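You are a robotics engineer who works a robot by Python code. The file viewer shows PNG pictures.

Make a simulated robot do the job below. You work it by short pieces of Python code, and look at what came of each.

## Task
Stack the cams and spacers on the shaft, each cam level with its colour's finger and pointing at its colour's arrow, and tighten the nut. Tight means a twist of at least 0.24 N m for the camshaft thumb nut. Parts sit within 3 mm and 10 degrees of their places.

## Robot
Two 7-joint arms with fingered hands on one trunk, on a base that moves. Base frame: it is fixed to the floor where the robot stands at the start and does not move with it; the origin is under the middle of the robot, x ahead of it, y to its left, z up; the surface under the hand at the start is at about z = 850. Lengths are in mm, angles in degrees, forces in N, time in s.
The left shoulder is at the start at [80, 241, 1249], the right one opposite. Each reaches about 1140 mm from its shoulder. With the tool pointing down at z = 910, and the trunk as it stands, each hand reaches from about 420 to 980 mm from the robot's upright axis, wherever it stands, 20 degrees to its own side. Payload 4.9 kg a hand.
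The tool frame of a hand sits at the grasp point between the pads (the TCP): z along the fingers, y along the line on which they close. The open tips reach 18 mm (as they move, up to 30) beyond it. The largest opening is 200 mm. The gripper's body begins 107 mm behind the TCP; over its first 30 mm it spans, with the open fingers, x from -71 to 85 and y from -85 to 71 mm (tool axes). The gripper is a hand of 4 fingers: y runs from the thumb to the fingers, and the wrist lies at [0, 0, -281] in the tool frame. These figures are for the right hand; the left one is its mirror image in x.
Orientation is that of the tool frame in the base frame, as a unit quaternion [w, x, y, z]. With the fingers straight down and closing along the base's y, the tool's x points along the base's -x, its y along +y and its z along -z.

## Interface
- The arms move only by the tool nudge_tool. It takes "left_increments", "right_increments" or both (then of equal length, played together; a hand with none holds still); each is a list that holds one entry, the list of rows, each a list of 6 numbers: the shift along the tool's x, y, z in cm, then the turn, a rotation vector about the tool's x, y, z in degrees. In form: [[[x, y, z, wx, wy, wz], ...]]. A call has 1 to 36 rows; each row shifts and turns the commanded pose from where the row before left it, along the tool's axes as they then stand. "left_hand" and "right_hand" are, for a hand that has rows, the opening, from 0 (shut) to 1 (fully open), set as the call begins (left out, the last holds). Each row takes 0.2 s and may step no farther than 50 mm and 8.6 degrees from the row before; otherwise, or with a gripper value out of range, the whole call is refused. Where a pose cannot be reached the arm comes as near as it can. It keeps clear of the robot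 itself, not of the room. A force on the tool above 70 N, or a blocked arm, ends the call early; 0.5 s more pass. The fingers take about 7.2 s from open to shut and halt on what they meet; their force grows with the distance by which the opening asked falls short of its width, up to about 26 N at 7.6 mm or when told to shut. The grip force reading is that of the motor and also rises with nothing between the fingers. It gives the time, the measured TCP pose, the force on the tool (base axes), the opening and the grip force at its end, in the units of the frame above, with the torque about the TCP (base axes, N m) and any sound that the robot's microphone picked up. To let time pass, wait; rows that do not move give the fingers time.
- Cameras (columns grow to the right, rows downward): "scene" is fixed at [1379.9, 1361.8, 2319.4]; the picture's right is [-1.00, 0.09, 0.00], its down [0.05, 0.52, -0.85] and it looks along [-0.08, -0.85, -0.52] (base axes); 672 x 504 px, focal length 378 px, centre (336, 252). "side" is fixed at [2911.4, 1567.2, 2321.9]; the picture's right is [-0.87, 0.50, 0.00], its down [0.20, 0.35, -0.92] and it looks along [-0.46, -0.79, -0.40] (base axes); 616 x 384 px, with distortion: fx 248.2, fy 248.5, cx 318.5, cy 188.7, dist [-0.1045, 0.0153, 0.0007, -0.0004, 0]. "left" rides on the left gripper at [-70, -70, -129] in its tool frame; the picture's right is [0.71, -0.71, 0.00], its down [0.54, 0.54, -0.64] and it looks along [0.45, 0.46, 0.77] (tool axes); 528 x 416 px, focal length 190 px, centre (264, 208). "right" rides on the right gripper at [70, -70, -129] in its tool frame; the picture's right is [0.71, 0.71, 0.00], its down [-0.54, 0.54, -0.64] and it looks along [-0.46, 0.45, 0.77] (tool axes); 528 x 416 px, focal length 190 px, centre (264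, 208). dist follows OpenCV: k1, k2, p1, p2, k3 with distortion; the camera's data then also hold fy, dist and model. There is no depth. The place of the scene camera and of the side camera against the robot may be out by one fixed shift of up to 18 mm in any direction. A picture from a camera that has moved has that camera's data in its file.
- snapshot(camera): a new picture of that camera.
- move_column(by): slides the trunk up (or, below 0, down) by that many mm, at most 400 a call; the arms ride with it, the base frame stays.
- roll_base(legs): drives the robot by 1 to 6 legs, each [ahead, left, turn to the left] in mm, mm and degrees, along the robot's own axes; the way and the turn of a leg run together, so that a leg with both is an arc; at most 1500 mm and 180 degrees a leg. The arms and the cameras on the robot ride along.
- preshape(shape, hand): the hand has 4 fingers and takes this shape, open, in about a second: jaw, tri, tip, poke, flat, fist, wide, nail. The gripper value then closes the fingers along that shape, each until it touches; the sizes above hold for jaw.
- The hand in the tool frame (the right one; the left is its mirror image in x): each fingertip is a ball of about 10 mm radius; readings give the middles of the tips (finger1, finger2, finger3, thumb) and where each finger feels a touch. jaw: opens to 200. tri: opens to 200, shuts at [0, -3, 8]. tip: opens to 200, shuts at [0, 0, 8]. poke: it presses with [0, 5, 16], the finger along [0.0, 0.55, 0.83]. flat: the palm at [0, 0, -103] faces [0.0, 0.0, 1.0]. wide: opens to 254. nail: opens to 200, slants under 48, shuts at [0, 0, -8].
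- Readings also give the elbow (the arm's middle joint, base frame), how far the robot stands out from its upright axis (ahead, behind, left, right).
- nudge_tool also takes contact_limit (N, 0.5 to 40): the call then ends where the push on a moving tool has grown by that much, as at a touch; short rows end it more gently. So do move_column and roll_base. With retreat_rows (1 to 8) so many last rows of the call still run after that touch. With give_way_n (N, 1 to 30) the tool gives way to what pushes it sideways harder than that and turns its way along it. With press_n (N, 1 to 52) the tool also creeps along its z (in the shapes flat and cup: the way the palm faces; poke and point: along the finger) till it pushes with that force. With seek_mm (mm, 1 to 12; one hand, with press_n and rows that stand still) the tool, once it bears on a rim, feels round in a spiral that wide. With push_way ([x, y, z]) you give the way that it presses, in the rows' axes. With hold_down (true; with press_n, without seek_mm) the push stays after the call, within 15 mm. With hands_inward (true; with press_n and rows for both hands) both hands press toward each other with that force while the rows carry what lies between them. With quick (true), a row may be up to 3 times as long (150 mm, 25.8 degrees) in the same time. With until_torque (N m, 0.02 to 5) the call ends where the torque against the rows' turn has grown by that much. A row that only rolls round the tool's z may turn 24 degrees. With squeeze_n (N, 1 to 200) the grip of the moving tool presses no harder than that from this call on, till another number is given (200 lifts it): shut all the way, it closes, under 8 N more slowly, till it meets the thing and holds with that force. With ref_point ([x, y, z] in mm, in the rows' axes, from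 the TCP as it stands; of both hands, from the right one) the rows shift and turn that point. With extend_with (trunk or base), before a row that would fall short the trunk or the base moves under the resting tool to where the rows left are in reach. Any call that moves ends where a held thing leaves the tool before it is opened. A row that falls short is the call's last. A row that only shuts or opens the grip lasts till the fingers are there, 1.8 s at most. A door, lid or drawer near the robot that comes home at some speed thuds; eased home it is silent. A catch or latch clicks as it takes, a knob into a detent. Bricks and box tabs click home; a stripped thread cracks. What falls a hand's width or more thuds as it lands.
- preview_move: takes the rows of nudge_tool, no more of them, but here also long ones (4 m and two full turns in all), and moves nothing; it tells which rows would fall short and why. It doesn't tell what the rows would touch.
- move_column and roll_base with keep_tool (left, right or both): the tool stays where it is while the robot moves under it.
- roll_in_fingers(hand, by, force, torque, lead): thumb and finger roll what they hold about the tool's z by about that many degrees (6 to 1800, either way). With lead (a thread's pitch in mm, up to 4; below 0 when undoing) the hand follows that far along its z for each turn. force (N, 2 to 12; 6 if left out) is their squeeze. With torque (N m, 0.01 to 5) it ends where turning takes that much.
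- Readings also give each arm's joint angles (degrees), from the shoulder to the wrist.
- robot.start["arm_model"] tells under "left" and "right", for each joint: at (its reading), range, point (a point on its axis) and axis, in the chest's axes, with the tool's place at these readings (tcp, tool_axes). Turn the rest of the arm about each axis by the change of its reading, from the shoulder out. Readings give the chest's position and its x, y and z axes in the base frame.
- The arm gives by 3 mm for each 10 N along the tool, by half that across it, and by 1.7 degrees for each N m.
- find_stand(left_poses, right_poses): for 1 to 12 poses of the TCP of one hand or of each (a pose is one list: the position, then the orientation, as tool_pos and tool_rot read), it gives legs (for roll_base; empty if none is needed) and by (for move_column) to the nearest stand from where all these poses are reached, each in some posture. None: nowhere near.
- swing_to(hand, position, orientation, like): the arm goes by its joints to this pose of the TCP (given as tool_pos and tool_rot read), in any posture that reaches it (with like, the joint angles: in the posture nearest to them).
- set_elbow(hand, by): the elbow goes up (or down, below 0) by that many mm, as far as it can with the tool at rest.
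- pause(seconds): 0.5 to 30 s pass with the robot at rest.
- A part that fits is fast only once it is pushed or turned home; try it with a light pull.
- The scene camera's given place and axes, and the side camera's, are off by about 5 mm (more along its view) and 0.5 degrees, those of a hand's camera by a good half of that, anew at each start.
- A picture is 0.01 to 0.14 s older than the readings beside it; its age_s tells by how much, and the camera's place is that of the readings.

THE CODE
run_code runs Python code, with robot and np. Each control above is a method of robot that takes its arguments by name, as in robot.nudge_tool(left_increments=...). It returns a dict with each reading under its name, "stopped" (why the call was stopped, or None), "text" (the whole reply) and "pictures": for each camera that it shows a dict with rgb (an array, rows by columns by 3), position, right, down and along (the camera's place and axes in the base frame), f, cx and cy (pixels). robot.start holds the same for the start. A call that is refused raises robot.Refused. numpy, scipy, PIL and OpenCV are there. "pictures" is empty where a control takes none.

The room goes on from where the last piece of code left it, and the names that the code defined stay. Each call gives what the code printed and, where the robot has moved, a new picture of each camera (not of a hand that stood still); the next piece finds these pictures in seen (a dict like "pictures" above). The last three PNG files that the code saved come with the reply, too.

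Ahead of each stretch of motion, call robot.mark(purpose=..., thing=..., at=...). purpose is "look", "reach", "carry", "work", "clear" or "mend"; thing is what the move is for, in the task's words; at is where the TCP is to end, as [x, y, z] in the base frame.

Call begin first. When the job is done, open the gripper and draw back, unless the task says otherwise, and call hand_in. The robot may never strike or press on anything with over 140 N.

Request:
begin()

```text
The code runs in /workdir/runs/start0.
time_s: 0.0
left_tool_pos: [517.9, 500.2, 1247.4]
left_tool_rot: [-0.001, -0.001, 1.0, 0.0]
left_force: [-1.0, 0.1, -0.2]
left_torque: [-0.02, 0.02, -0.01]
left_opening: 199.5
left_finger_force: 0.1
left_shape: jaw
left_fingertips: [[-109.3, 0.6, 7.9], [0.7, 110.4, 7.7], [110.3, 0.0, 7.8], [-0.6, -110.3, 7.6]]
left_joint angles: [-24.6, 110.5, 68.4, 107.3, -116.5, -103.0, 0.3]
left_elbow: [470.6, 106.2, 1422.4]
right_tool_pos: [654.6, -494.3, 1278.5]
right_tool_rot: [-0.001, 0.0, 1.0, 0.001]
right_force: [0.6, -0.5, 0.0]
right_torque: [0.01, 0.02, 0.04]
right_opening: 199.9
right_finger_force: 0.0
right_shape: jaw
right_fingertips: [[108.4, -0.7, 8.5], [-0.1, 109.1, 8.3], [-108.6, 0.1, 8.4], [0.5, -109.6, 8.3]]
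right_joint angles: [64.7, 104.4, -65.3, 83.9, 102.9, -115.2, -64.8]
right_elbow: [295.4, -612.4, 1376.8]
trunk travel left (down, up): [-267.0, 573.0]
robot x, y, heading: [-1.1, -0.7, 0.2]
stands out: [775.0, 300.0, 620.0, 688.0]
chest position: [4.2, -1.4, 1248.5]
chest axes: [[1.0, 0.0, -0.0045], [0.0, 1.0, 0.0015], [0.0045, -0.0015, 1.0]]
at 0 s; pictures: scene, right, left, side
```

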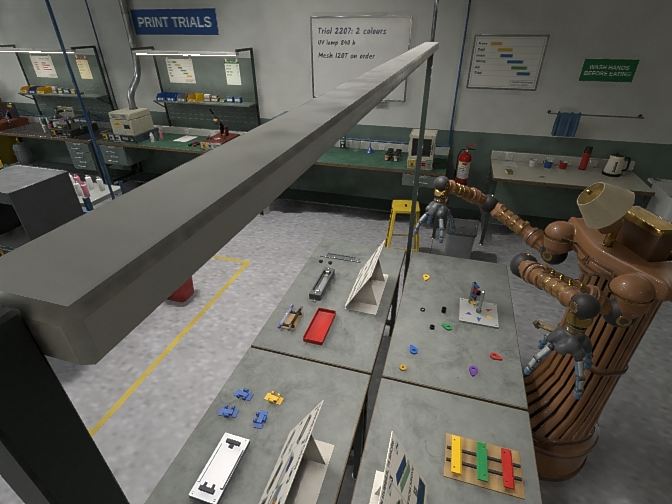

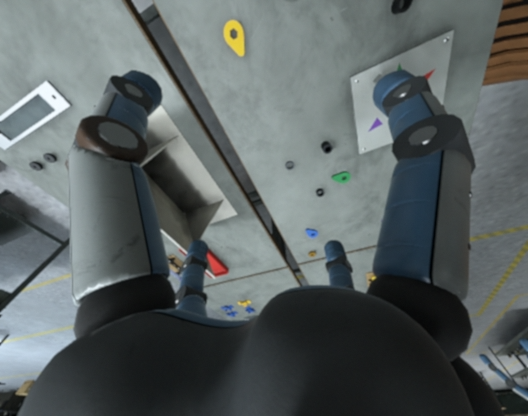

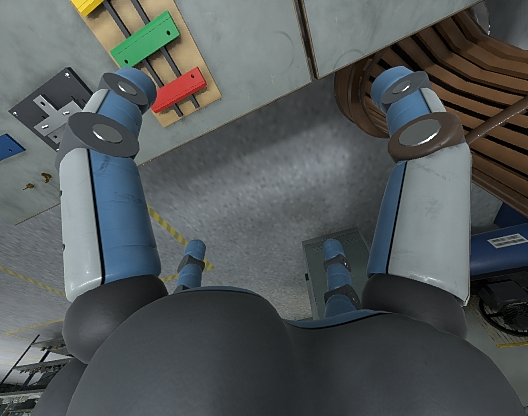

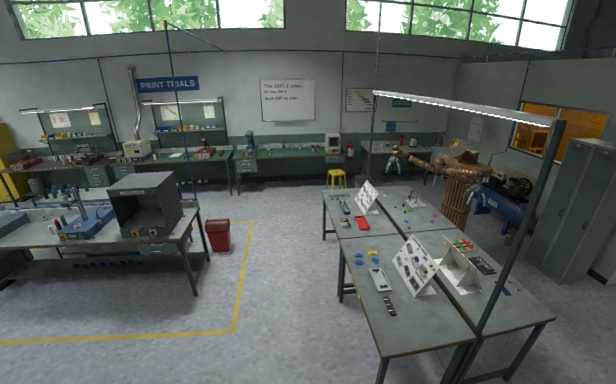

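```python
import numpy as np, cv2
from PIL import Image
S=robot.start
print(S.keys())
for k,v in S['pictures'].items():
    print(k,{a:(b if a!='rgb' else b.shape) for a,b in v.items()})
print(S['arm_model'])
def crop(p,box,s,name):
    im=Image.fromarray(np.asarray(p['rgb']).astype(np.uint8)).crop(box)
    im=im.resize((im.width*s,im.height*s),Image.BICUBIC); im.save(name)
crop(S['pictures']['scene'],(380,250,530,400),7,'a.png')
crop(S['pictures']['right'],(200,0,480,280),4,'b.png')
```

```text
dict_keys(['stopped', 'text', 'time_s', 'left_tool_pos', 'left_tool_rot', 'left_force', 'left_torque', 'left_opening', 'left_finger_force', 'left_shape', 'left_fingertips', 'left_joint angles', 'left_elbow', 'right_tool_pos', 'right_tool_rot', 'right_force', 'right_torque', 'right_opening', 'right_finger_force', 'right_shape', 'right_fingertips', 'right_joint angles', 'right_elbow', 'trunk travel left (down, up)', 'robot x, y, heading', 'stands out', 'chest position', 'chest axes', 'pictures', 'arm_model'])
scene {'position': array([1379.9, 1361.8, 2319.4]), 'right': array([-0.9961,  0.0884,  0.    ]), 'down': array([ 0.046 ,  0.5183, -0.8539]), 'along': array([-0.0755, -0.8506, -0.5204]), 'f': 377.7, 'cx': 336.0, 'cy': 252.0, 'age_s': 0.07, 'rgb': (504, 672, 3)}
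right {'position': array([ 585.6, -564.2, 1405.3]), 'right': array([-7.066e-01,  7.076e-01,  7.000e-04]), 'down': array([0.5421, 0.5406, 0.6434]), 'along': array([ 0.4549,  0.455 , -0.7655]), 'f': 190.1, 'cx': 264.0, 'cy': 208.0, 'age_s': 0.086, 'rgb': (416, 528, 3)}
left {'position': array([ 587.3,  429.7, 1375.3]), 'right': array([-0.7072, -0.707 ,  0.0013]), 'down': array([-0.5407,  0.542 ,  0.6435]), 'along': array([-0.4556,  0.4544, -0.7655]), 'f': 190.1, 'cx': 264.0, 'cy': 208.0, 'age_s': 0.089, 'rgb': (416, 528, 3)}
side {'position': array([2911.4, 1567.2, 2321.9]), 'right': array([-0.8667,  0.4988,  0.    ]), 'down': array([ 0.2007,  0.3488, -0.9154]), 'along': array([-0.4567, -0.7934, -0.4024]), 'f': 248.2, 'cx': 318.5, 'cy': 188.7, 'fy': 248.5, 'dist': array([-0.1045,  0.0153,  0.0007, -0.0004,  0.    ]), 'model': 'radial', 'age_s': 0.076, 'rgb': (384, 616, 3)}
{'left': {'at': [-24.65, 110.55, 68.42, 107.32, -116.47, -102.99, 0.34], 'range': [[-107.0, 107.0], [-66.0, 124.0], [-147.0, 147.0], [2.0, 147.0], [-164.0, 164.0], [-115.0, 115.0], [-172.0, 172.0]], 'point': [[73.8, 243.0, 110.4], [74.3, 242.8, 0.1], [188.3, 190.5, 47.8], [465.4, 105.7, 173.3], [502.8, 230.1, 221.0], [503.9, 503.7, 283.6], [504.4, 503.6, 213.6]], 'axis': [[-0.0045, 0.0015, 1.0], [-0.4171, -0.9089, -0.0005], [-0.8495, 0.39, -0.3554], [-0.4539, -0.1968, 0.869], [-0.0039, -0.9749, -0.2228], [1.0, -0.0059, 0.008], [-0.008, 0.0021, 1.0]], 'slides': [False, False, False, False, False, False, False], 'tcp': [506.1, 503.1, 2.9], 'tool_axes': [[-1.0, -0.0001, -0.008], [-0.0001, 1.0, -0.0021], [0.008, -0.0021, -1.0]]}, 'right': {'at': [64.73, 104.37, -65.31, 83.92, 102.89, -115.22, -64.76], 'range': [[-107.0, 107.0], [-66.0, 124.0], [-147.0, 147.0], [2.0, 147.0], [-164.0, 164.0], [-115.0, 115.0],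 [-172.0, 172.0]], 'point': [[73.8, -238.9, 111.2], [74.3, -239.1, 0.8], [129.7, -356.5, 34.6], [290.9, -610.7, 130.2], [412.1, -597.7, 195.8], [640.8, -489.2, 317.0], [641.4, -489.3, 247.0]], 'axis': [[0.0045, -0.0015, -1.0], [-0.9043, -0.4269, -0.0035], [0.4124, -0.8756, 0.2514], [-0.478, 0.0269, 0.8779], [0.8148, 0.3868, 0.4318], [0.4263, -0.9046, 0.0057], [0.0081, -0.0025, -1.0]], 'slides': [False, False, False, False, False, False, False], 'tcp': [643.1, -489.9, 36.3], 'tool_axes': [[-1.0, 0.0001, -0.0081], [0.0002, 1.0, -0.0025], [0.0081, -0.0025, -1.0]]}}
at 0 s; pictures: a.png, b.png
```

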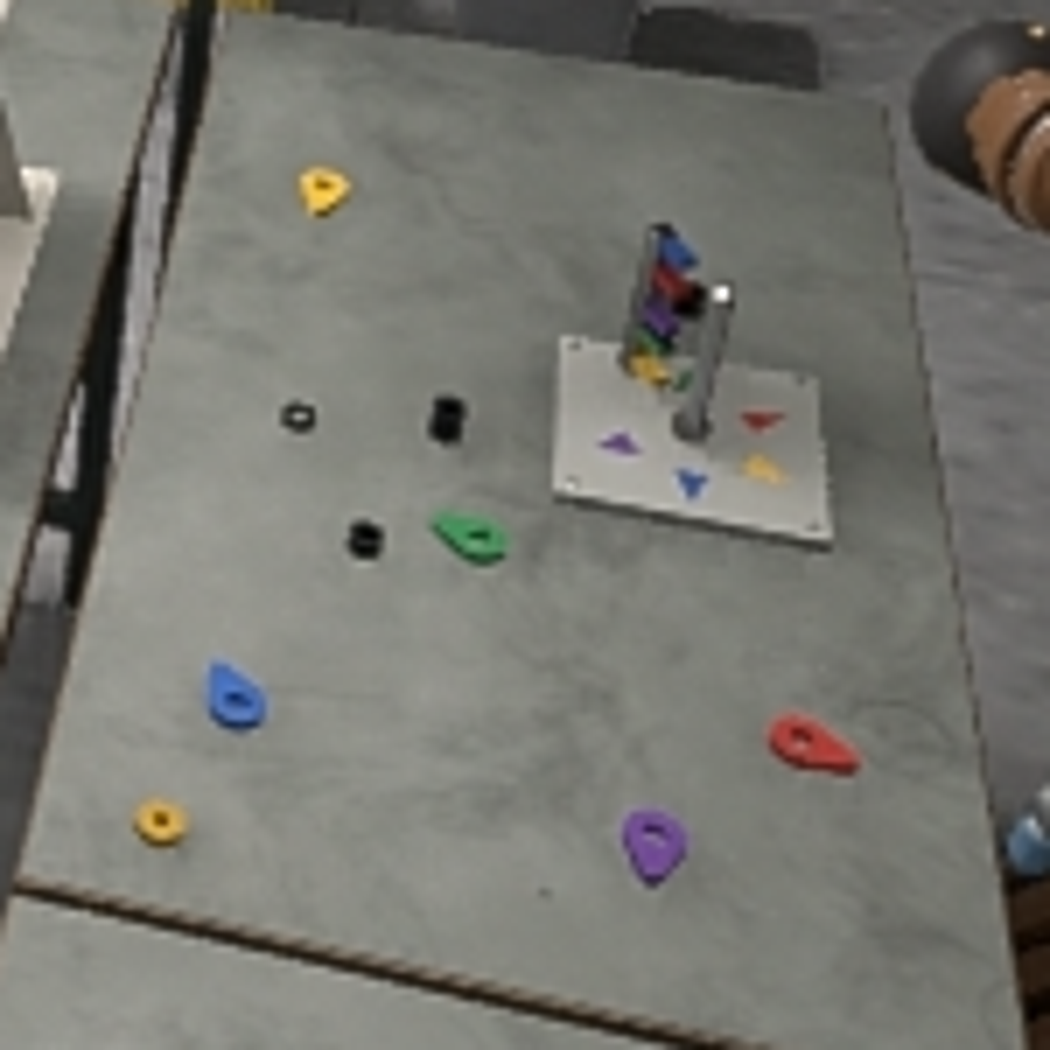

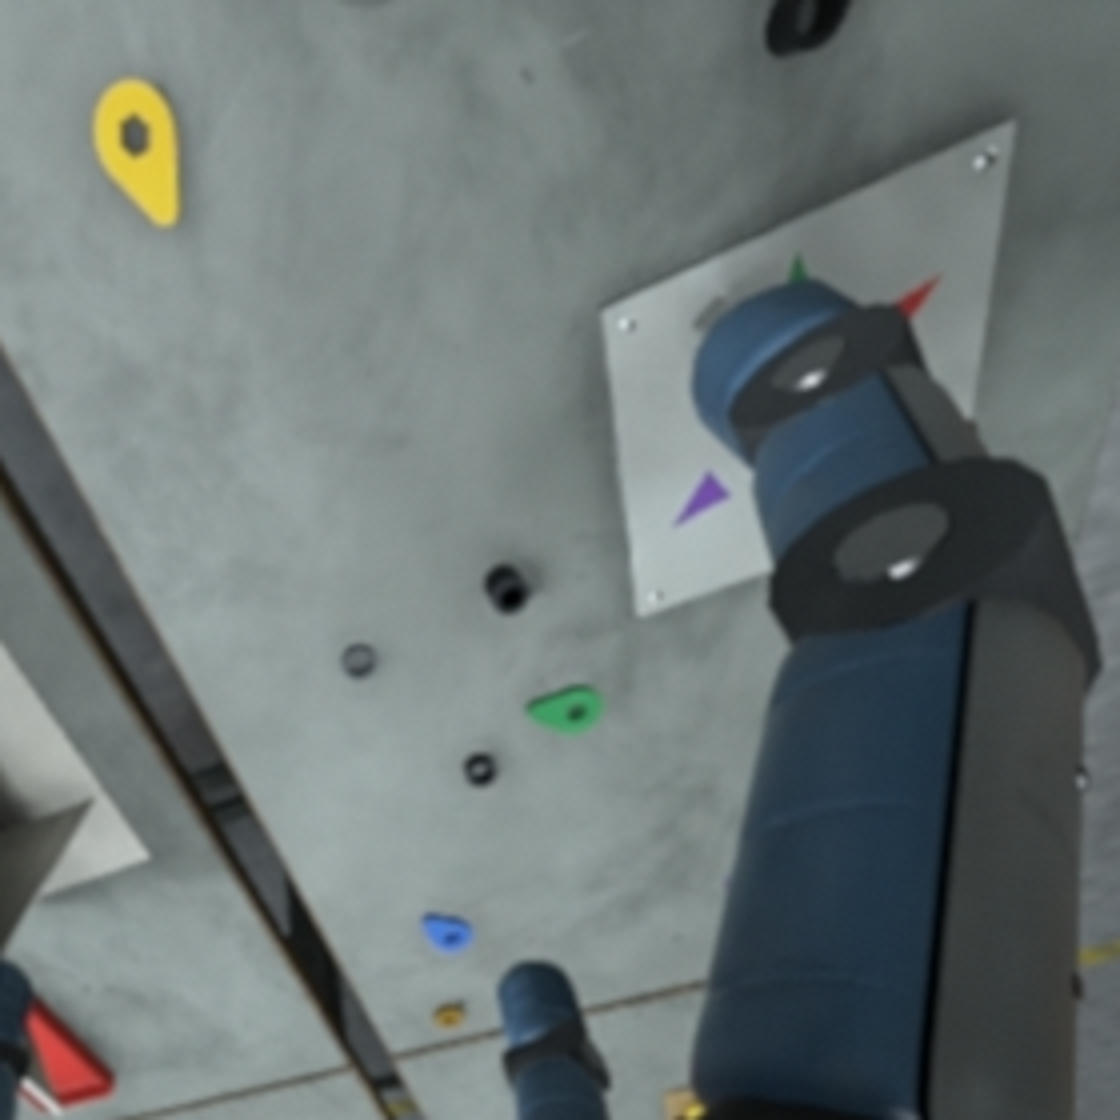

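```python
def ray(p,u,v):
    d=p['along']+p['right']*(u-p['cx'])/p['f']+p['down']*(v-p['cy'])/p['f']
    return np.array(p['position'],float),d/np.linalg.norm(d)
def onz(p,u,v,z):
    o,d=ray(p,u,v); return o+d*(z-o[2])/d[2]
def proj(p,X):
    X=np.asarray(X,float); d=X-p['position']; z=d@p['along']
    return np.stack([p['cx']+p['f']*(d@p['right'])/z,p['cy']+p['f']*(d@p['down'])/z],-1)
def tri(obs):
    A=np.zeros((3,3));b=np.zeros(3)
    for p,u,v in obs:
        o,d=ray(p,u,v);M=np.eye(3)-np.outer(d,d);A+=M;b+=M@o
    X=np.linalg.solve(A,b)
    return X,[np.round(proj(p,X)-[u,v],2) for p,u,v in obs]
np.set_printoptions(precision=2,suppress=True,linewidth=160)
ps=S['pictures']['scene'];pr=S['pictures']['right']
sc=lambda x,y:(380+x/7,250+y/7)
rc=lambda x,y:(200+x/4,y/4)
it={'yellow':((323,184),(134,134)),'green':((480,536),(577,712)),'blue':((236,698),(452,937)),'nut':((160,819),(449,1017)),'s1':((298,416),(359,660)),'s2':((365,540),(480,769)),'s3':((447,420),(507,588)),
'c1':((560,337),(602,313)),'c2':((820,375),(1017,120)),'c3':((553,492),(638,616)),'parrow':((598,446),(672,527)),'s4':((688,300),(805,15))}
for k,(a,b) in it.items():
    print(k,onz(ps,*sc(*a),855),onz(pr,*rc(*b),855),tri([(ps,*sc(*a)),(pr,*rc(*b))]))
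for k,a in {'red':(800,738),'purple':(654,836),'shaft':(692,430),'post':(632,362),'c4':(832,540),'ra':(760,420),'ya':(764,468),'ba':(692,483),'pa':(620,443),'ga':(682,380)}.items(): print(k,onz(ps,*sc(*a),858))
ims=[robot.snapshot(camera='scene') for i in range(8)]
print(ims[0].keys())
```

```text
yellow [ 590.12 -664.81  855.  ] [ 614.27 -627.    855.  ] (array([ 609.92, -622.07,  887.06]), [array([-0.44, -0.11]), array([ 1.35, -0.69])])
green [ 607.73 -172.59  855.  ] [ 630.72 -139.83  855.  ] (array([ 623.92, -152.63,  874.81]), [array([-1.05, -0.03]), array([ 1.85, -0.52])])
blue [849.39 -17.68 855.  ] [868.39  15.03 855.  ] (array([857.54,  -2.38, 872.24]), [array([-0.4 , -0.11]), array([ 0.5 , -0.13])])
nut [933.64  91.14 855.  ] [953.9  128.32 855.  ] (array([940.42, 106.08, 873.03]), [array([-0.29, -0.1 ]), array([ 0.31, -0.08])])
s1 [ 711.43 -330.73  855.  ] [ 728.51 -305.3   855.  ] (array([ 721.6 , -312.29,  872.02]), [array([-0.45, -0.11]), array([ 0.84, -0.31])])
s2 [ 701.24 -176.22  855.  ] [ 721.28 -148.31  855.  ] (array([ 713.19, -159.56,  872.13]), [array([-0.78, -0.12]), array([ 1.24, -0.37])])
s3 [ 586.74 -314.42  855.  ] [ 612.62 -272.49  855.  ] (array([ 606.48, -284.65,  881.83]), [array([-0.92, -0.05]), array([ 1.87, -0.67])])
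c1 [ 449.52 -415.63  855.  ] [ 477.48 -377.77  855.  ] (array([ 474.73, -383.71,  880.86]), [array([-1.36,  0.14]), array([ 3.77, -1.89])])
c2 [ 243.77 -344.27  855.  ] [ 279.77 -299.78  855.  ] (array([ 279.82, -307.66,  881.02]), [array([-2.09,  0.82]), array([ 9.01, -4.79])])
c3 [ 530.12 -218.33  855.  ] [ 554.21 -182.84  855.  ] (array([ 549.47, -195.04,  876.66]), [array([-1.17,  0.06]), array([ 2.38, -0.73])])
parrow [ 471.59 -270.57  855.  ] [ 505.41 -227.91  855.  ] (array([ 499.49, -239.93,  881.86]), [array([-1.84,  0.2 ]), array([ 4.27, -1.49])])
s4 [ 314.59 -457.4   855.  ] [ 344.62 -418.7   855.  ] (array([ 344.88, -422.5 ,  880.13]), [array([-1.63,  0.47]), array([ 6.52, -4.38])])
red [449.18  60.46 858.  ]
purple [592.12 139.52 858.  ]
shaft [ 386.63 -280.07  858.  ]
post [ 401.63 -372.48  858.  ]
c4 [ 330.14 -140.01  858.  ]
ra [ 323.85 -287.51  858.  ]
ya [ 346.93 -228.27  858.  ]
ba [ 413.94 -215.64  858.  ]
pa [ 453.62 -269.3   858.  ]
ga [ 368.15 -344.79  858.  ]
dict_keys(['stopped', 'text', 'taken', 'pictures'])
at 0 s; pictures: none, as the robot has not moved
```

```python
def snap(cam,n=6):
    L=[robot.snapshot(camera=cam)['pictures'][cam] for i in range(n)]
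    p=dict(L[-1]); p['rgb']=np.mean([np.asarray(q['rgb'],float) for q in L],0); return p
def crop(p,box,s,name,gamma=1.0,grid=0,pts=None):
    a=np.asarray(p['rgb'],np.float32)
    a=255*(np.clip(a,0,255)/255)**gamma
    x0,y0,x1,y1=box
    a=cv2.resize(a[y0:y1,x0:x1],None,fx=s,fy=s,interpolation=cv2.INTER_CUBIC)
    a=np.ascontiguousarray(np.clip(a,0,255).astype(np.uint8))
    if pts is not None:
        for u,v in np.asarray(pts).reshape(-1,2):
            cv2.circle(a,(int(round((u-x0)*s)),int(round((v-y0)*s))),1,(255,0,255),-1)
    Image.fromarray(a).save(name)
ps=snap('scene',16); pr0=snap('right',8)
crop(ps,(450,272,510,332),16,'a.png',0.7)
crop(ps,(410,295,460,345),16,'b.png',0.6)
crop(pr0,(340,0,470,160),7,'c.png',0.7)
```

```text
at 0 s; pictures: a.png, b.png, c.png
```

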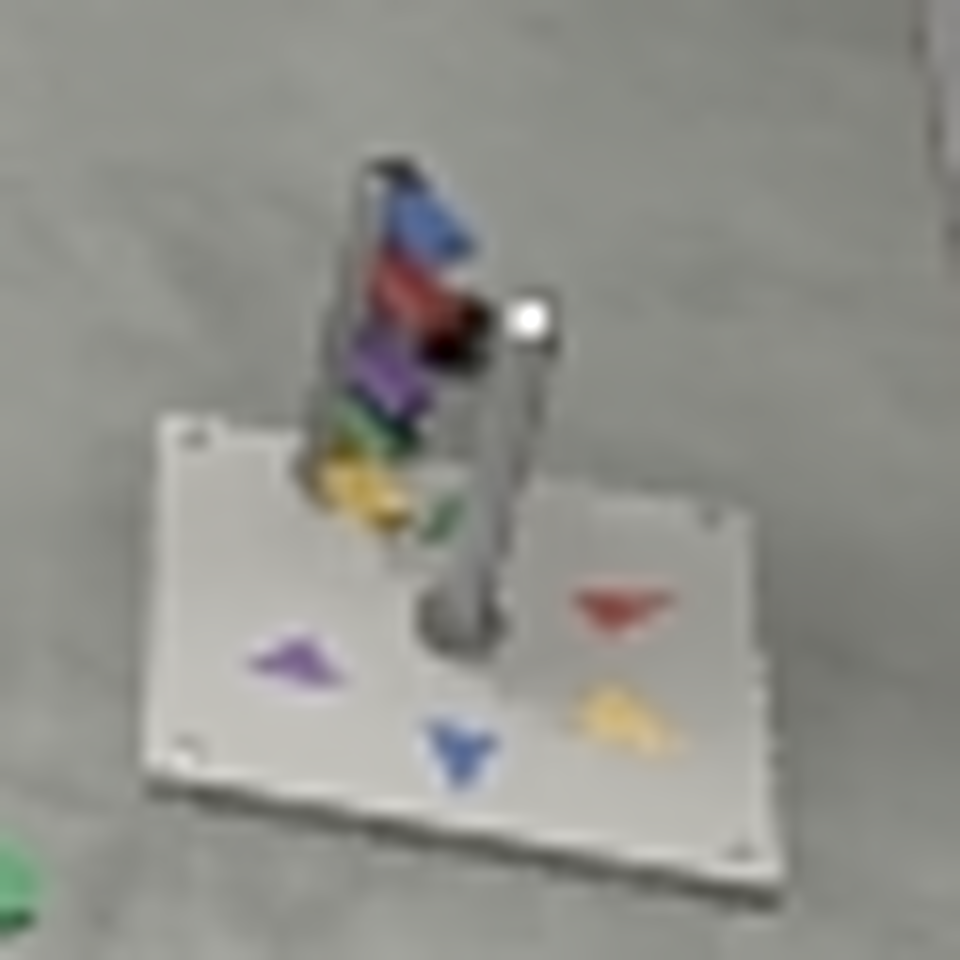

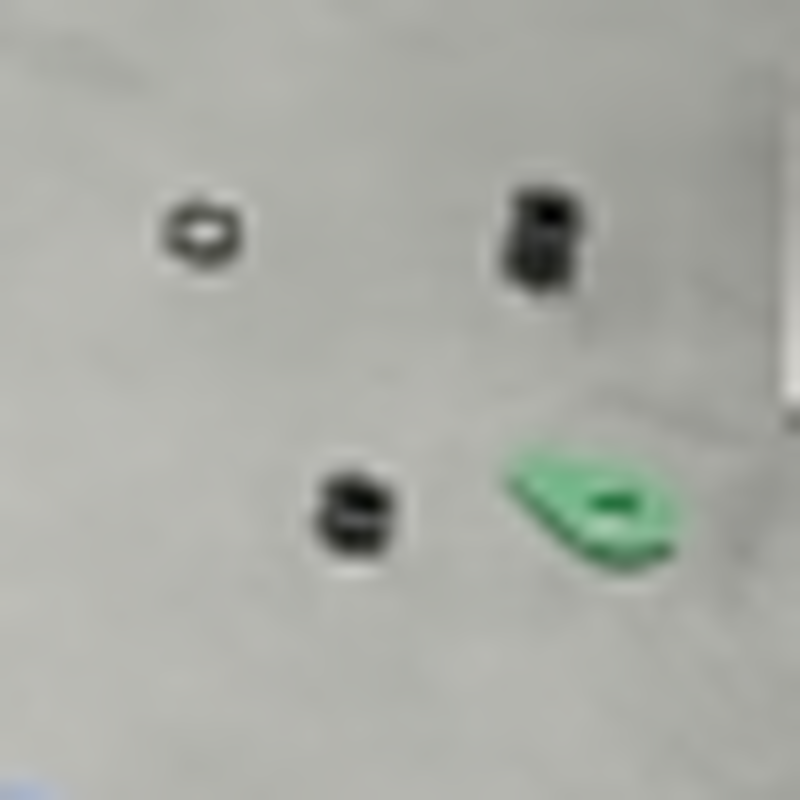

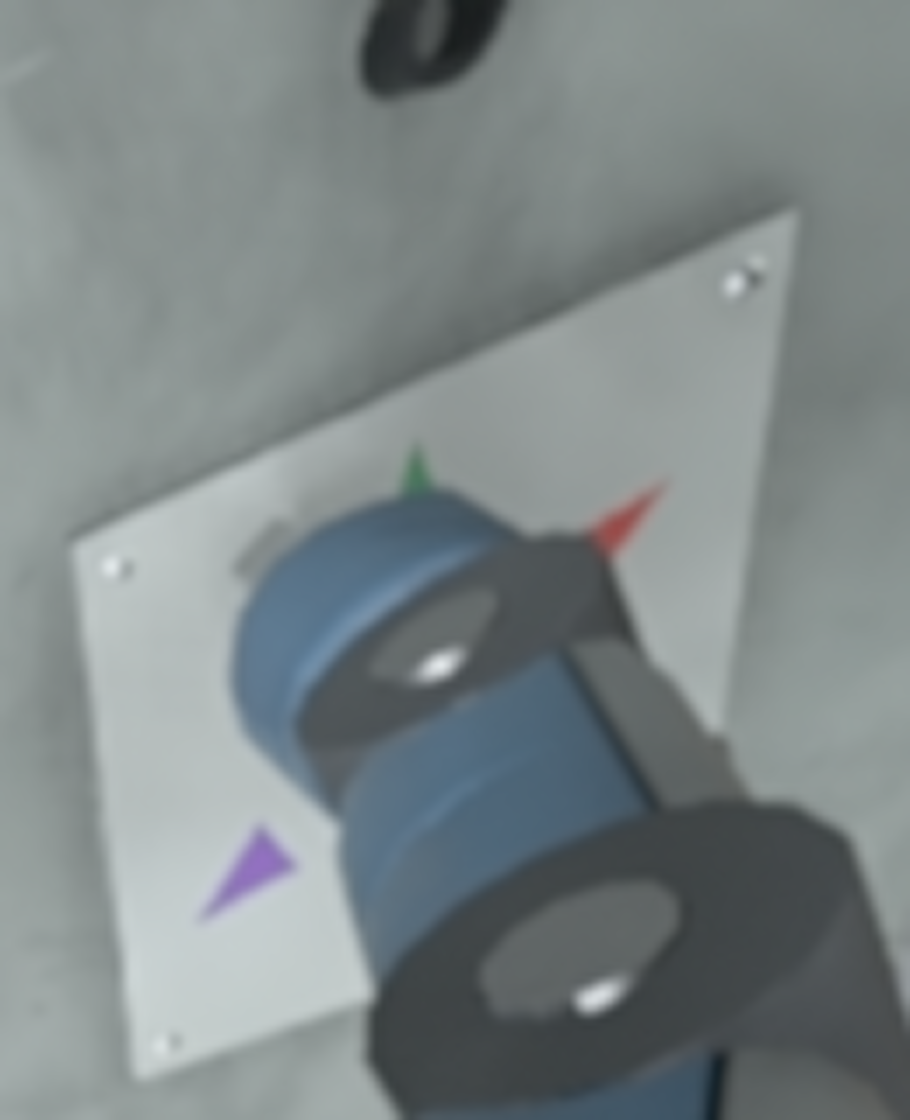

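```python
s16=lambda x,y:(450+x/16,272+y/16)
def height(p,xy,u,v):
    o,d=ray(p,u,v); t=(np.array(xy[:2])-o[:2])@d[:2]/(d[:2]@d[:2]); return o+t*d
b=onz(ps,*s16(462,625),860);print('shaft',b,height(ps,b,*s16(530,318)))
q=onz(ps,*s16(325,480),860);print('post',q,height(ps,q,*s16(392,172)))
u=(b-q)/np.linalg.norm(b-q)
for k,a in dict(y=(362,490),g=(372,425),p=(388,368),r=(414,295),b=(428,222)).items(): print(k,height(ps,q+u*22,*s16(*a)))
for k,a in dict(r=(620,608),y=(622,720),b=(462,752),p=(298,664),g=(445,520)).items():
    w=onz(ps,*s16(*a),860)-b; print(k,np.degrees(np.arctan2(w[1],w[0])),np.linalg.norm(w))
w=q-b;print('post',np.degrees(np.arctan2(w[1],w[0])),np.linalg.norm(w))
for k,(a,c) in {'yellow':((134,134),(168,224)),'green':((577,712),(527,709)),'blue':((452,937),(425,917))}.items():
    w=onz(pr,*rc(*c),858)-onz(pr,*rc(*a),858); print(k,np.degrees(np.arctan2(w[1],w[0])),np.linalg.norm(w))
for k,(a,c) in {'red':((800,738),(858,765)),'purple':((654,836),(654,880)),'blue':((236,698),(215,660)),'green':((480,536),(433,515))}.items():
    w=onz(ps,*sc(*c),858)-onz(ps,*sc(*a),858); print(k,np.degrees(np.arctan2(w[1],w[0])),np.linalg.norm(w))
print(np.linalg.norm(onz(pr,*rc(94,134),858)-onz(pr,*rc(176,134),858)),np.linalg.norm(onz(pr,*rc(120,134),858)-onz(pr,*rc(149,134),858)))
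```

```text
shaft [ 386.53 -281.01  860.  ] [ 389.34 -282.71 1000.79]
post [ 403.89 -367.42  860.  ] [ 405.52 -368.34 1004.12]
y [ 400.29 -346.27  871.93]
g [ 401.95 -347.22  902.35]
p [ 401.25 -346.82  929.49]
r [ 398.78 -345.4   964.33]
b [ 399.81 -345.99  997.35]
r -176.19221773902677 62.425963687793505
y 122.8245383542928 66.617043767845
b 67.02607755839857 73.3556647052807
p 12.954049614081152 70.57900221113387
g -107.32354925666647 62.08624262385966
post -78.64381571022787 88.13063158277032
yellow 67.20297643233783 40.318059078540216
green -48.94919348451337 42.28750866820456
blue -87.87426737446373 45.16369210838159
red 136.54421062744652 41.766525208290545
purple 67.66722273035978 40.50228495346537
blue -81.90257297126519 39.91311319414254
green -42.90630992461876 40.25912349815785
43.514089321910376 15.389118694197302
at 0 s; pictures: none, as the robot has not moved
```

```python
from scipy.spatial.transform import Rotation as Rot, Slerp
from scipy.interpolate import PchipInterpolator
R0=np.diag([-1.,1,-1])
def Rpsi(psi): return Rot.from_euler('z',psi,degrees=True).as_matrix()@R0
def q2R(q): return Rot.from_quat([q[1],q[2],q[3],q[0]]).as_matrix()
def R2q(R):
    q=Rot.from_matrix(R).as_quat(); return [q[3],q[0],q[1],q[2]]
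st=dict(S)
def upd(r):
    global st
    st.update({k:v for k,v in r.items() if k!='pictures'}); return r
def pose(h): return np.array(st[h+'_tool_pos'],float),q2R(st[h+'_tool_rot'])
def psi_of(R): return np.degrees(np.arctan2(R[1,1],R[0,1]))-90
def wrap(a): return (a+180)%360-180
cmd={h:pose(h) for h in('left','right')}
def show(h):
    p,R=pose(h)
    print(h,'t',st['time_s'],'pos',p,'psi %.2f'%wrap(psi_of(R)),'tilt',np.degrees(R[:2,2]),'F',st[h+'_force'],'T',st[h+'_torque'],'open',st[h+'_opening'],'ff',st[h+'_finger_force'],'stop',st['stopped'])
    print('   tips',st[h+'_fingertips'],'j',st[h+'_joint angles'],'elb',st[h+'_elbow'],'cmd-meas',cmd[h][0]-p,{k:v for k,v in st.items() if h in k and 'touch' in k})
def plan(start,wps,step=40,astep=7.5,nmin=2,n=None,ease=True):
    P=np.array([start[0]]+[np.array(w[0],float) for w in wps]); Rs=Rot.from_matrix(np.array([start[1]]+[w[1] for w in wps]))
    c=[max(np.linalg.norm(P[i+1]-P[i])/step,np.degrees((Rs[i].inv()*Rs[i+1]).magnitude())/astep,1e-3) for i in range(len(wps))]
    s=np.r_[0,np.cumsum(c)]; fp=PchipInterpolator(s,P); fr=Slerp(s,Rs)
    N=n or max(nmin,int(np.ceil(s[-1]))+(2 if ease else 0))
    while True:
        w=np.ones(N)
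        if ease and N>=5: w[0]=w[-1]=.35; w[1]=w[-2]=.75
        t=np.clip(np.r_[0,np.cumsum(w)]/w.sum()*s[-1],0,s[-1])
        pp=fp(t); RR=fr(t); rows=[]
        for i in range(N):
            rows.append([float(x) for x in np.r_[RR[i].inv().apply(pp[i+1]-pp[i])/10,(RR[i].inv()*RR[i+1]).as_rotvec(degrees=True)]])
        a=np.array(rows)
        if np.linalg.norm(a[:,:3],axis=1).max()<4.95 and np.linalg.norm(a[:,3:],axis=1).max()<8.5: return rows
        N+=1
def go(h,wps,opening=None,step=40,astep=7.5,nmin=2,n=None,ease=True,still=0,frm='cmd',**kw):
    start=cmd[h] if frm=='cmd' else pose(h)
    rows=plan(start,wps,step,astep,nmin,n,ease)+[[0.]*6]*still
    a={h+'_increments':[rows]}
    if opening is not None: a[h+'_hand']=opening/200
    r=upd(robot.nudge_tool(**a,**kw))
    cmd[h]=(np.array(wps[-1][0],float),wps[-1][1]) if not r['stopped'] and 'press_n' not in kw and 'give_way_n' not in kw else pose(h)
    show(h); return r
def prev(h,wps,**k):
    r=robot.preview_move(**{h+'_increments':[plan(cmd[h],wps,**k)]}); print(r['text'])
V={}
def rec(name,h,n=6):
    p=snap(h,n); p['tp'],p['tR']=pose(h); p['h']=h; p['tips']=np.array(st[h+'_fingertips']); V[name]=p
    C=np.array([p['right'],p['down'],p['along']]).T
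    print(name,'cam in tool',p['tR'].T@(p['position']-p['tp']),np.round(p['tR'].T@p['along'],4).tolist())
    return p
rec('r0','right');rec('l0','left')
prev('right',[((620,-610,1130),Rpsi(-15)),((614,-627,930),Rpsi(-113))])
robot.mark(purpose='reach',thing='yellow cam',at=[614,-627,869])
r=upd(robot.preshape(shape='tip',hand='right')); print(r['text'])
r=go('right',[((615,-610,1130),Rpsi(-12))],opening=66)
p=rec('r1','right'); crop(p,(0,0,528,416),2,'a.png',0.8)
```

```text
r0 cam in tool [  69.25  -69.65 -126.8 ] [-0.4564, 0.4535, 0.7655]
l0 cam in tool [ -69.    -70.64 -128.04] [0.4532, 0.4553, 0.7664]
every row is in reach
right fingertips at the last pose, as now bent (base frame): [[656.0, -526.0, 922.0], [714.0, -669.0, 923.0], [571.0, -726.0, 923.0], [512.0, -583.0, 922.0]]
time_s: 0.9
left_tool_pos: [518.4, 500.0, 1247.3]
left_tool_rot: [-0.001, -0.001, 1.0, 0.001]
left_force: [1.6, -1.3, -0.4]
left_torque: [-0.02, -0.01, -0.03]
left_opening: 199.5
left_finger_force: 0.1
left_shape: jaw
left_fingertips: [[-109.3, 0.6, 7.9], [0.7, 110.4, 7.7], [110.3, 0.0, 7.8], [-0.6, -110.3, 7.6]]
left_joint angles: [-24.7, 110.5, 68.4, 107.3, -116.5, -103.0, 0.4]
left_elbow: [472.5, 104.6, 1418.1]
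right_tool_pos: [654.1, -494.5, 1278.3]
right_tool_rot: [-0.001, 0.0, 1.0, 0.002]
right_force: [-0.4, 0.3, 0.1]
right_torque: [-0.03, 0.02, -0.02]
right_opening: 199.9
right_finger_force: 0.1
right_shape: tip
right_fingertips: [[142.2, 0.4, -9.5], [-0.1, 109.1, 8.3], [-142.0, 0.6, -9.4], [0.5, -109.6, 8.3]]
right_joint angles: [64.8, 104.3, -65.3, 83.9, 102.9, -115.3, -64.8]
right_elbow: [295.9, -612.7, 1375.8]
trunk travel left (down, up): [-267.0, 573.0]
robot x, y, heading: [-1.1, -0.7, 0.2]
stands out: [810.0, 300.0, 620.0, 689.0]
chest position: [4.2, -1.4, 1248.5]
chest axes: [[1.0, 0.0, -0.0045], [0.0, 1.0, 0.0015], [0.0045, -0.0015, 1.0]]
right t 3.5 pos [ 615.1 -608.5 1131. ] psi -12.05 tilt [ 0.2  -0.25] F [0.2, -0.6, 0.2] T [0.0, -0.01, -0.04] open 67.0 ff 0.1 stop None
   tips [[142.2, 0.4, -9.5], [-0.1, 40.7, 7.9], [-142.0, 0.6, -9.4], [0.1, -45.1, 8.5]] j [79.0, 101.6, -81.0, 90.9, 101.5, -98.3, -64.4] elb [204.6, -660.2, 1343.4] cmd-meas [-0.1 -1.5 -1. ] {}
r1 cam in tool [  68.31  -69.66 -127.95] [-0.4538, 0.4557, 0.7657]
at 4 s; pictures: scene, right, side, a.png
```

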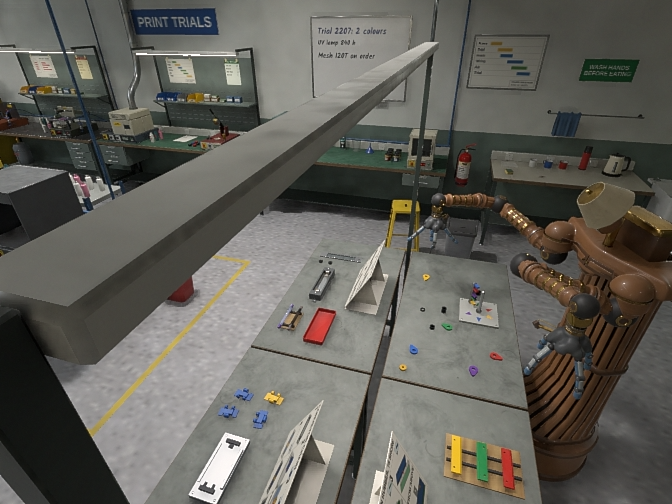

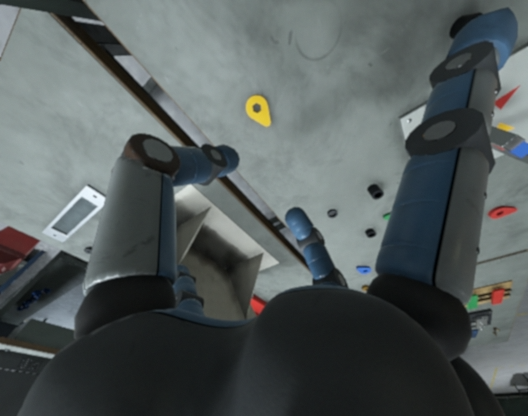

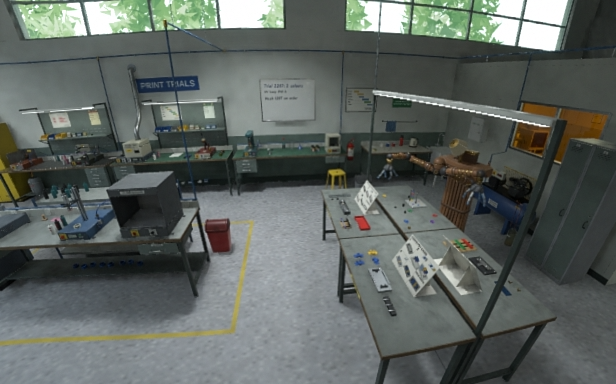

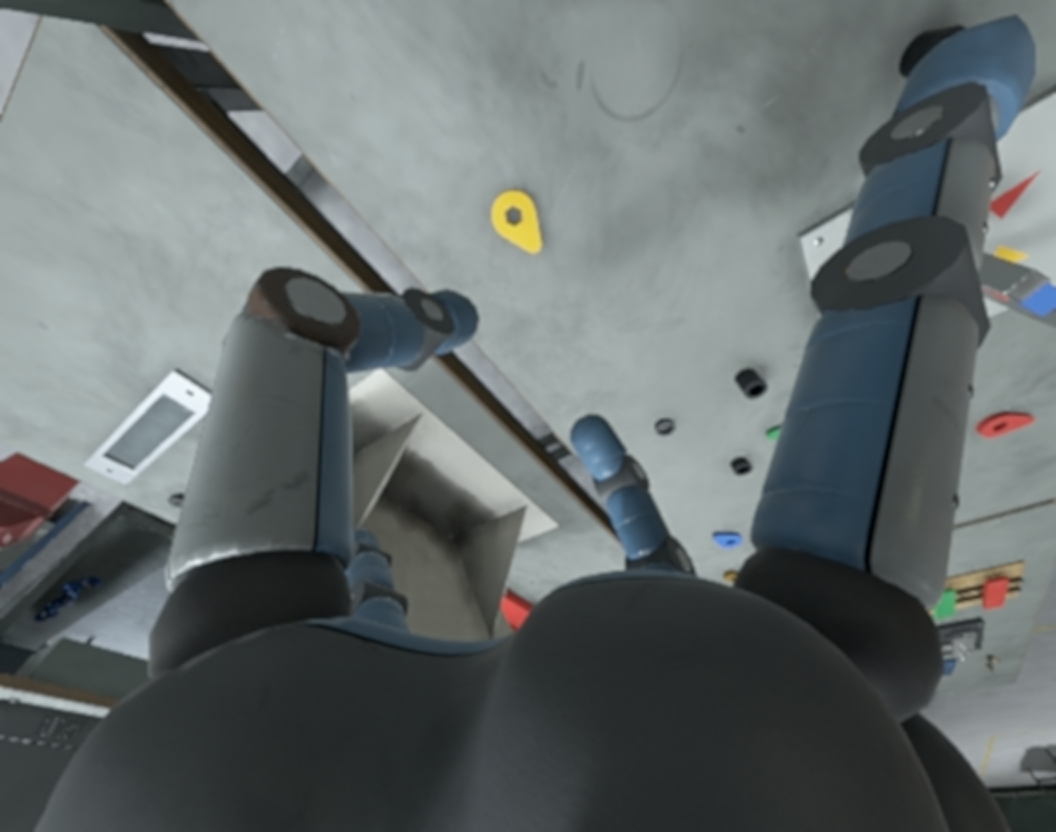

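```python
r0,r1=V['r0'],V['r1']
for k,(a,b) in {'yellow':((134,134),(514,216)),'s1':((359,660),(665,426)),'s2':((480,769),(741,466)),'s3':((507,588),(751,383)),'c1':((602,313),(799,235)),'ra':((941,274),(1040,172))}.items():
    print(k,tri([(r0,*rc(*a)),(r1,b[0]/2,b[1]/2)]),onz(r1,b[0]/2,b[1]/2,860))
c=onz(r1,257,108,858); w=onz(r1,537/2,252/2,858)-c; print(c,np.degrees(np.arctan2(w[1],w[0])))
r=go('right',[((c[0],c[1],925),Rpsi(-113))])
p=rec('r2','right'); crop(p,(164,50,364,250),5,'a.png',0.9)
```

```text
yellow (array([ 614.37, -626.74,  859.45]), [array([-0.18,  0.02]), array([ 0.22, -0.11])]) [ 614.59 -627.03  860.  ]
s1 (array([ 728.93, -304.75,  853.72]), [array([-0.03,  0.01]), array([ 0.05, -0.03])]) [ 725.99 -310.33  860.  ]
s2 (array([ 720.31, -152.27,  860.06]), [array([-0.09,  0.03]), array([ 0.12, -0.05])]) [ 720.6  -152.34  860.  ]
s3 (array([ 612.47, -278.34,  865.73]), [array([-0.14,  0.05]), array([ 0.19, -0.09])]) [ 614.01 -272.94  860.  ]
c1 (array([ 475.1 , -373.99,  843.97]), [array([ 0.1 , -0.07]), array([-0.09,  0.04])]) [ 477.16 -385.05  860.  ]
ra (array([ 333.03, -260.71,  865.64]), [array([-0.09,  0.04]), array([ 0.19, -0.14])]) [ 330.38 -255.02  860.  ]
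[ 615.   -626.86  858.  ] 67.2961711684137
right t 7.1 pos [ 614.7 -624.5  925.2] psi -113.10 tilt [-0.19 -0.13] F [0.3, 0.1, -0.7] T [-0.01, 0.05, 0.0] open 65.4 ff 0.1 stop None
   tips [[146.1, -0.2, -13.4], [0.5, 41.0, 7.4], [-146.1, -0.6, -13.2], [-0.7, -42.5, 7.5]] j [79.5, 92.0, -97.0, 92.4, 91.6, -82.9, 35.9] elb [202.5, -674.5, 1261.5] cmd-meas [ 0.3  -2.36 -0.2 ] {}
r2 cam in tool [  67.99  -69.79 -128.07] [-0.4544, 0.4538, 0.7665]
at 7 s; pictures: scene, right, side, a.png
```

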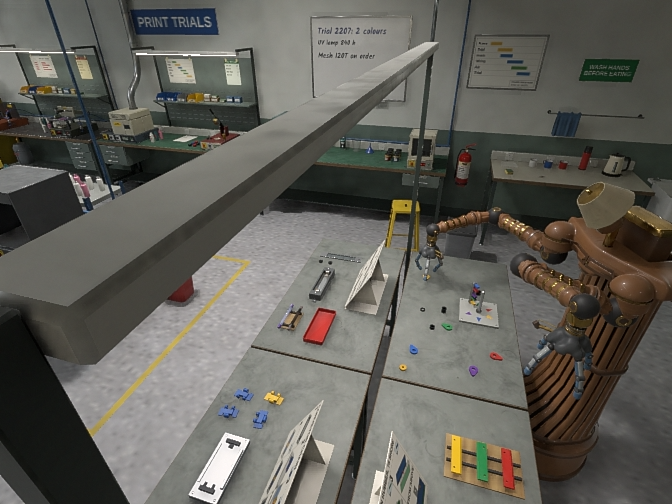

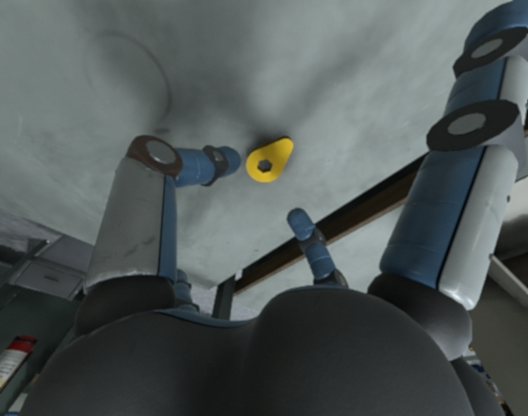

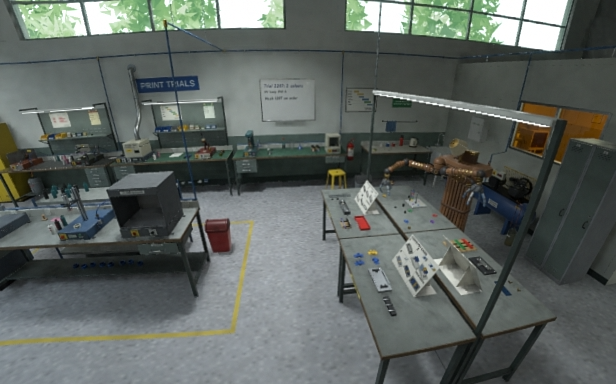

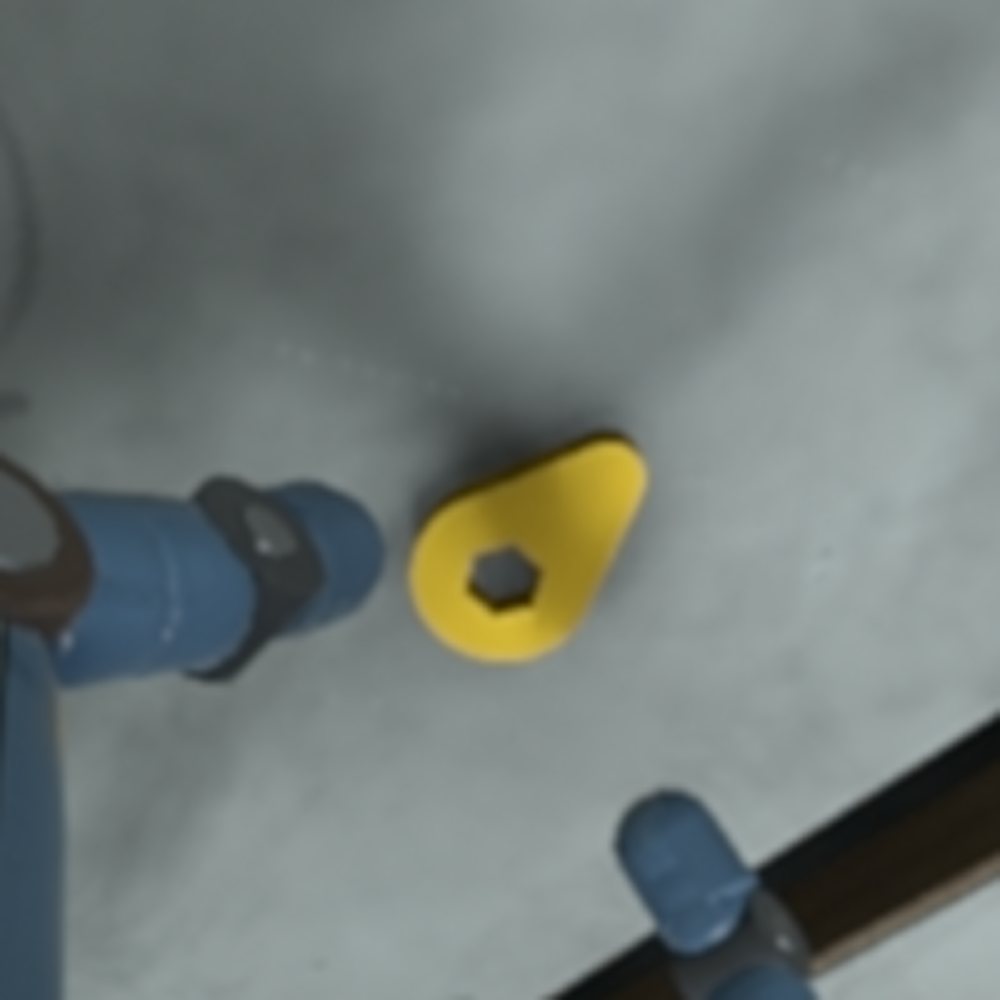

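```python
from scipy.optimize import least_squares
from scipy.ndimage import map_coordinates, gaussian_filter
def cam_outline(Rb,rn,d,n=1):
    a=np.arccos((Rb-rn)/d); P=[];N=[]
    for t in np.linspace(a,2*np.pi-a,28*n): N.append([np.cos(t),np.sin(t)]);P.append([Rb*np.cos(t),Rb*np.sin(t)])
    for s in(-1,1):
        nn=np.array([np.cos(a),s*np.sin(a)])
        for f in np.linspace(.1,.9,8*n): P.append((1-f)*Rb*nn+f*(np.array([d,0])+rn*nn));N.append(nn)
    for t in np.linspace(-a,a,8*n): N.append([np.cos(t),np.sin(t)]);P.append([d+rn*np.cos(t),rn*np.sin(t)])
    return np.array(P),np.array(N)
def hex_outline(af,ph=0,fs=(-.5,-.17,.17,.5)):
    P=[];N=[]
    for k in range(6):
        t=np.radians(60*k+ph); nn=np.array([np.cos(t),np.sin(t)]); tt=np.array([-nn[1],nn[0]])
        for f in fs: P.append(nn*af/2+tt*f*af/2*np.tan(np.pi/6));N.append(-nn)
    return np.array(P),np.array(N)
def lift3(P,z=0): return np.c_[P,np.full(len(P),z)]
def find_edges(img,uv,nuv,rng=3,sign=-1):
    ts=np.arange(-rng,rng+.01,.1)
    X=uv[:,None,:]+ts[None,:,None]*nuv[:,None,:]
    f=lambda Y:map_coordinates(img,[Y[...,1]-.5,Y[...,0]-.5],order=3,mode='nearest')
    g=(f(X+.5*nuv[:,None,:])-f(X-.5*nuv[:,None,:]))
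    g=np.abs(g) if np.isscalar(sign) and sign==0 else g*np.reshape(sign,(-1,1))
    i=g.argmax(1); ok=(i>0)&(i<len(ts)-1)
    return uv+ts[i][:,None]*nuv,g.max(1)*ok
def pn(p,P,T):
    uv=proj(p,P); return uv,proj(p,P+.05*T)-uv
def edgefit(model,x0,views,imgs,iters=(4,3,2,1.5),prior=None,thr=.35,sign=-1,verb=True):
    # model(x,p)-> points, outward normals, tangents (3D)
    x=np.array(x0,float)
    for rng in iters:
        obs=[]
        for p,img in zip(views,imgs):
            P,N,T=model(x,p); uv,t=pn(p,P,T); t/=np.linalg.norm(t,axis=1)[:,None]; n=np.c_[t[:,1],-t[:,0]]
            n*=np.sign((pn(p,P,N)[1]*n).sum(1))[:,None]
            e,g=find_edges(img,uv,n,rng,sign); w=(g>thr*np.percentile(g,75))*1.
            w*=(uv[:,0]>2)&(uv[:,1]>2)&(uv[:,0]<img.shape[1]-2)&(uv[:,1]<img.shape[0]-2)
            obs.append((p,e,n,w))
        def res(x):
            r=[((proj(p,model(x,p)[0])-e)*n).sum(1)*w for p,e,n,w in obs]
            if prior: r.append(prior(x))
            return np.concatenate(r)
        s=least_squares(res,x,loss='cauchy',f_scale=.3); x=s.x
    if verb: print('  fit',x,'med res %.2f'%np.median(np.abs(s.fun[s.fun!=0])),'n',int((s.fun!=0).sum()))
    return x
def chroma(p,col):
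    a=np.asarray(p['rgb'],float); R,G,B=a[...,0],a[...,1],a[...,2]
    return {'yellow':(R+G)/2-B,'green':G-(R+B)/2,'red':R-(G+B)/2,'blue':B-(R+G)/2,'purple':(R+B)/2-G,'gray':a.mean(2),'dark':-a.mean(2),'brass':R-B}[col]
def cam_pts(c,Rm,dims,hexph=0,hole=True):
    P,N=cam_outline(*dims[:3])
    if hole:
        P2,N2=hex_outline(dims[3],hexph); P=np.r_[P,P2];N=np.r_[N,N2]
    T=np.c_[-N[:,1],N[:,0]]
    return c+lift3(P)@Rm.T,lift3(N)@Rm.T,lift3(T)@Rm.T
Rz=lambda a:Rot.from_euler('z',a,degrees=True).as_matrix()
r2=V['r2']
print(onz(r2,164+504/5,50+578/5,860))
m=lambda x,p:cam_pts(x[:3],Rz(x[3]),x[4:8],x[8])
for vs in([r2],[r1],[r0]):
    x=edgefit(m,[614.5,-626,860,67,20,8,32,14,0],vs,[chroma(v,'yellow') for v in vs],prior=lambda x:[10*(x[2]-860)])
vs=[r1,r2]
x=edgefit(m,[614.5,-626,860,67,20,8,32,14,0],vs,[chroma(v,'yellow') for v in vs])
P=m(x,r2)[0]
crop(r2,(234,125,304,195),14,'a.png',0.7,pts=np.r_[proj(r2,P),proj(r2,P-[0,0,10])])
# fingertip check
for v in (r1,r2):
    print(proj(v,v['tp']+v['tips']@v['tR'].T))
```

```text
[ 615.   -627.33  860.  ]
code7:5: RuntimeWarning: invalid value encountered in arccos
  a=np.arccos((Rb-rn)/d); P=[];N=[]
  fit [ 615.01 -627.65  860.     69.25   20.8     8.57   30.57   14.99   -1.78] med res 0.11 n 77
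  fit [ 614.59 -627.04  860.     68.86   20.98    8.45   30.8    14.63   -1.34] med res 0.09 n 77
  fit [ 614.3  -625.29  860.     69.04   20.91    8.56   30.36   14.74   -1.2 ] med res 0.01 n 77
  fit [ 614.65 -627.17  860.97   69.05   20.8     8.54   30.47   14.83   -0.48] med res 0.10 n 152
[[480.93  40.95]
 [294.17 217.64]
 [177.49 273.9 ]
 [223.73 159.32]]
[[500.67  31.09]
 [295.56 217.93]
 [174.13 277.86]
 [226.4  162.79]]
at 7 s; pictures: a.png
```

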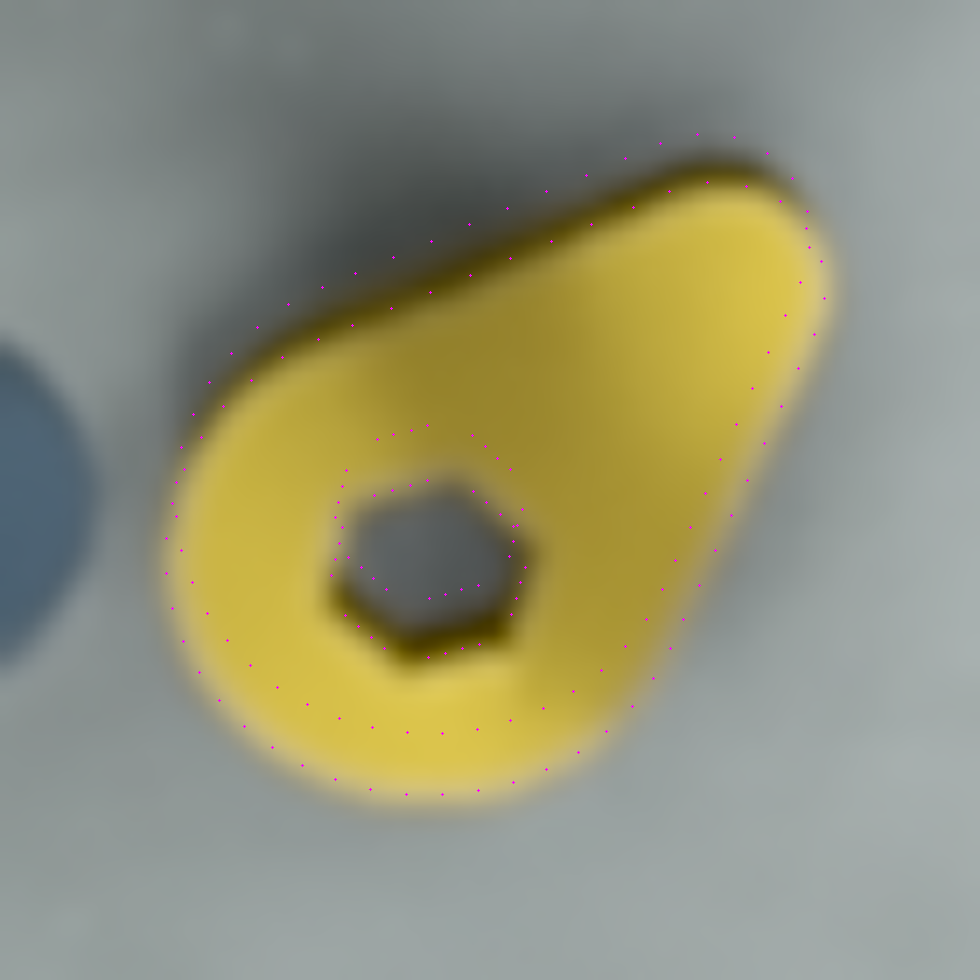

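```python
def sphere_pts(p,c,r,angs):
    v=c-p['position']; D=np.linalg.norm(v); v/=D
    e1=p['right']-v*(p['right']@v); e1/=np.linalg.norm(e1); e2=np.cross(v,e1)
    a=np.radians(angs); N=np.cos(a)[:,None]*e1+np.sin(a)[:,None]*e2; T=-np.sin(a)[:,None]*e1+np.cos(a)[:,None]*e2
    return c-v*r*r/D+N*r*np.sqrt(1-(r/D)**2),N,T
for v,nm in ((r1,'b.png'),(r2,'a.png')):
    W=v['tp']+v['tips']@v['tR'].T
    pts=np.r_[proj(v,sphere_pts(v,W[1],10,np.arange(0,360,10))[0]),proj(v,sphere_pts(v,W[3],10,np.arange(0,360,10))[0])]
    crop(v,(200,135,320,245),9,nm,0.7,pts=pts)
```

```text
at 7 s; pictures: b.png, a.png
```

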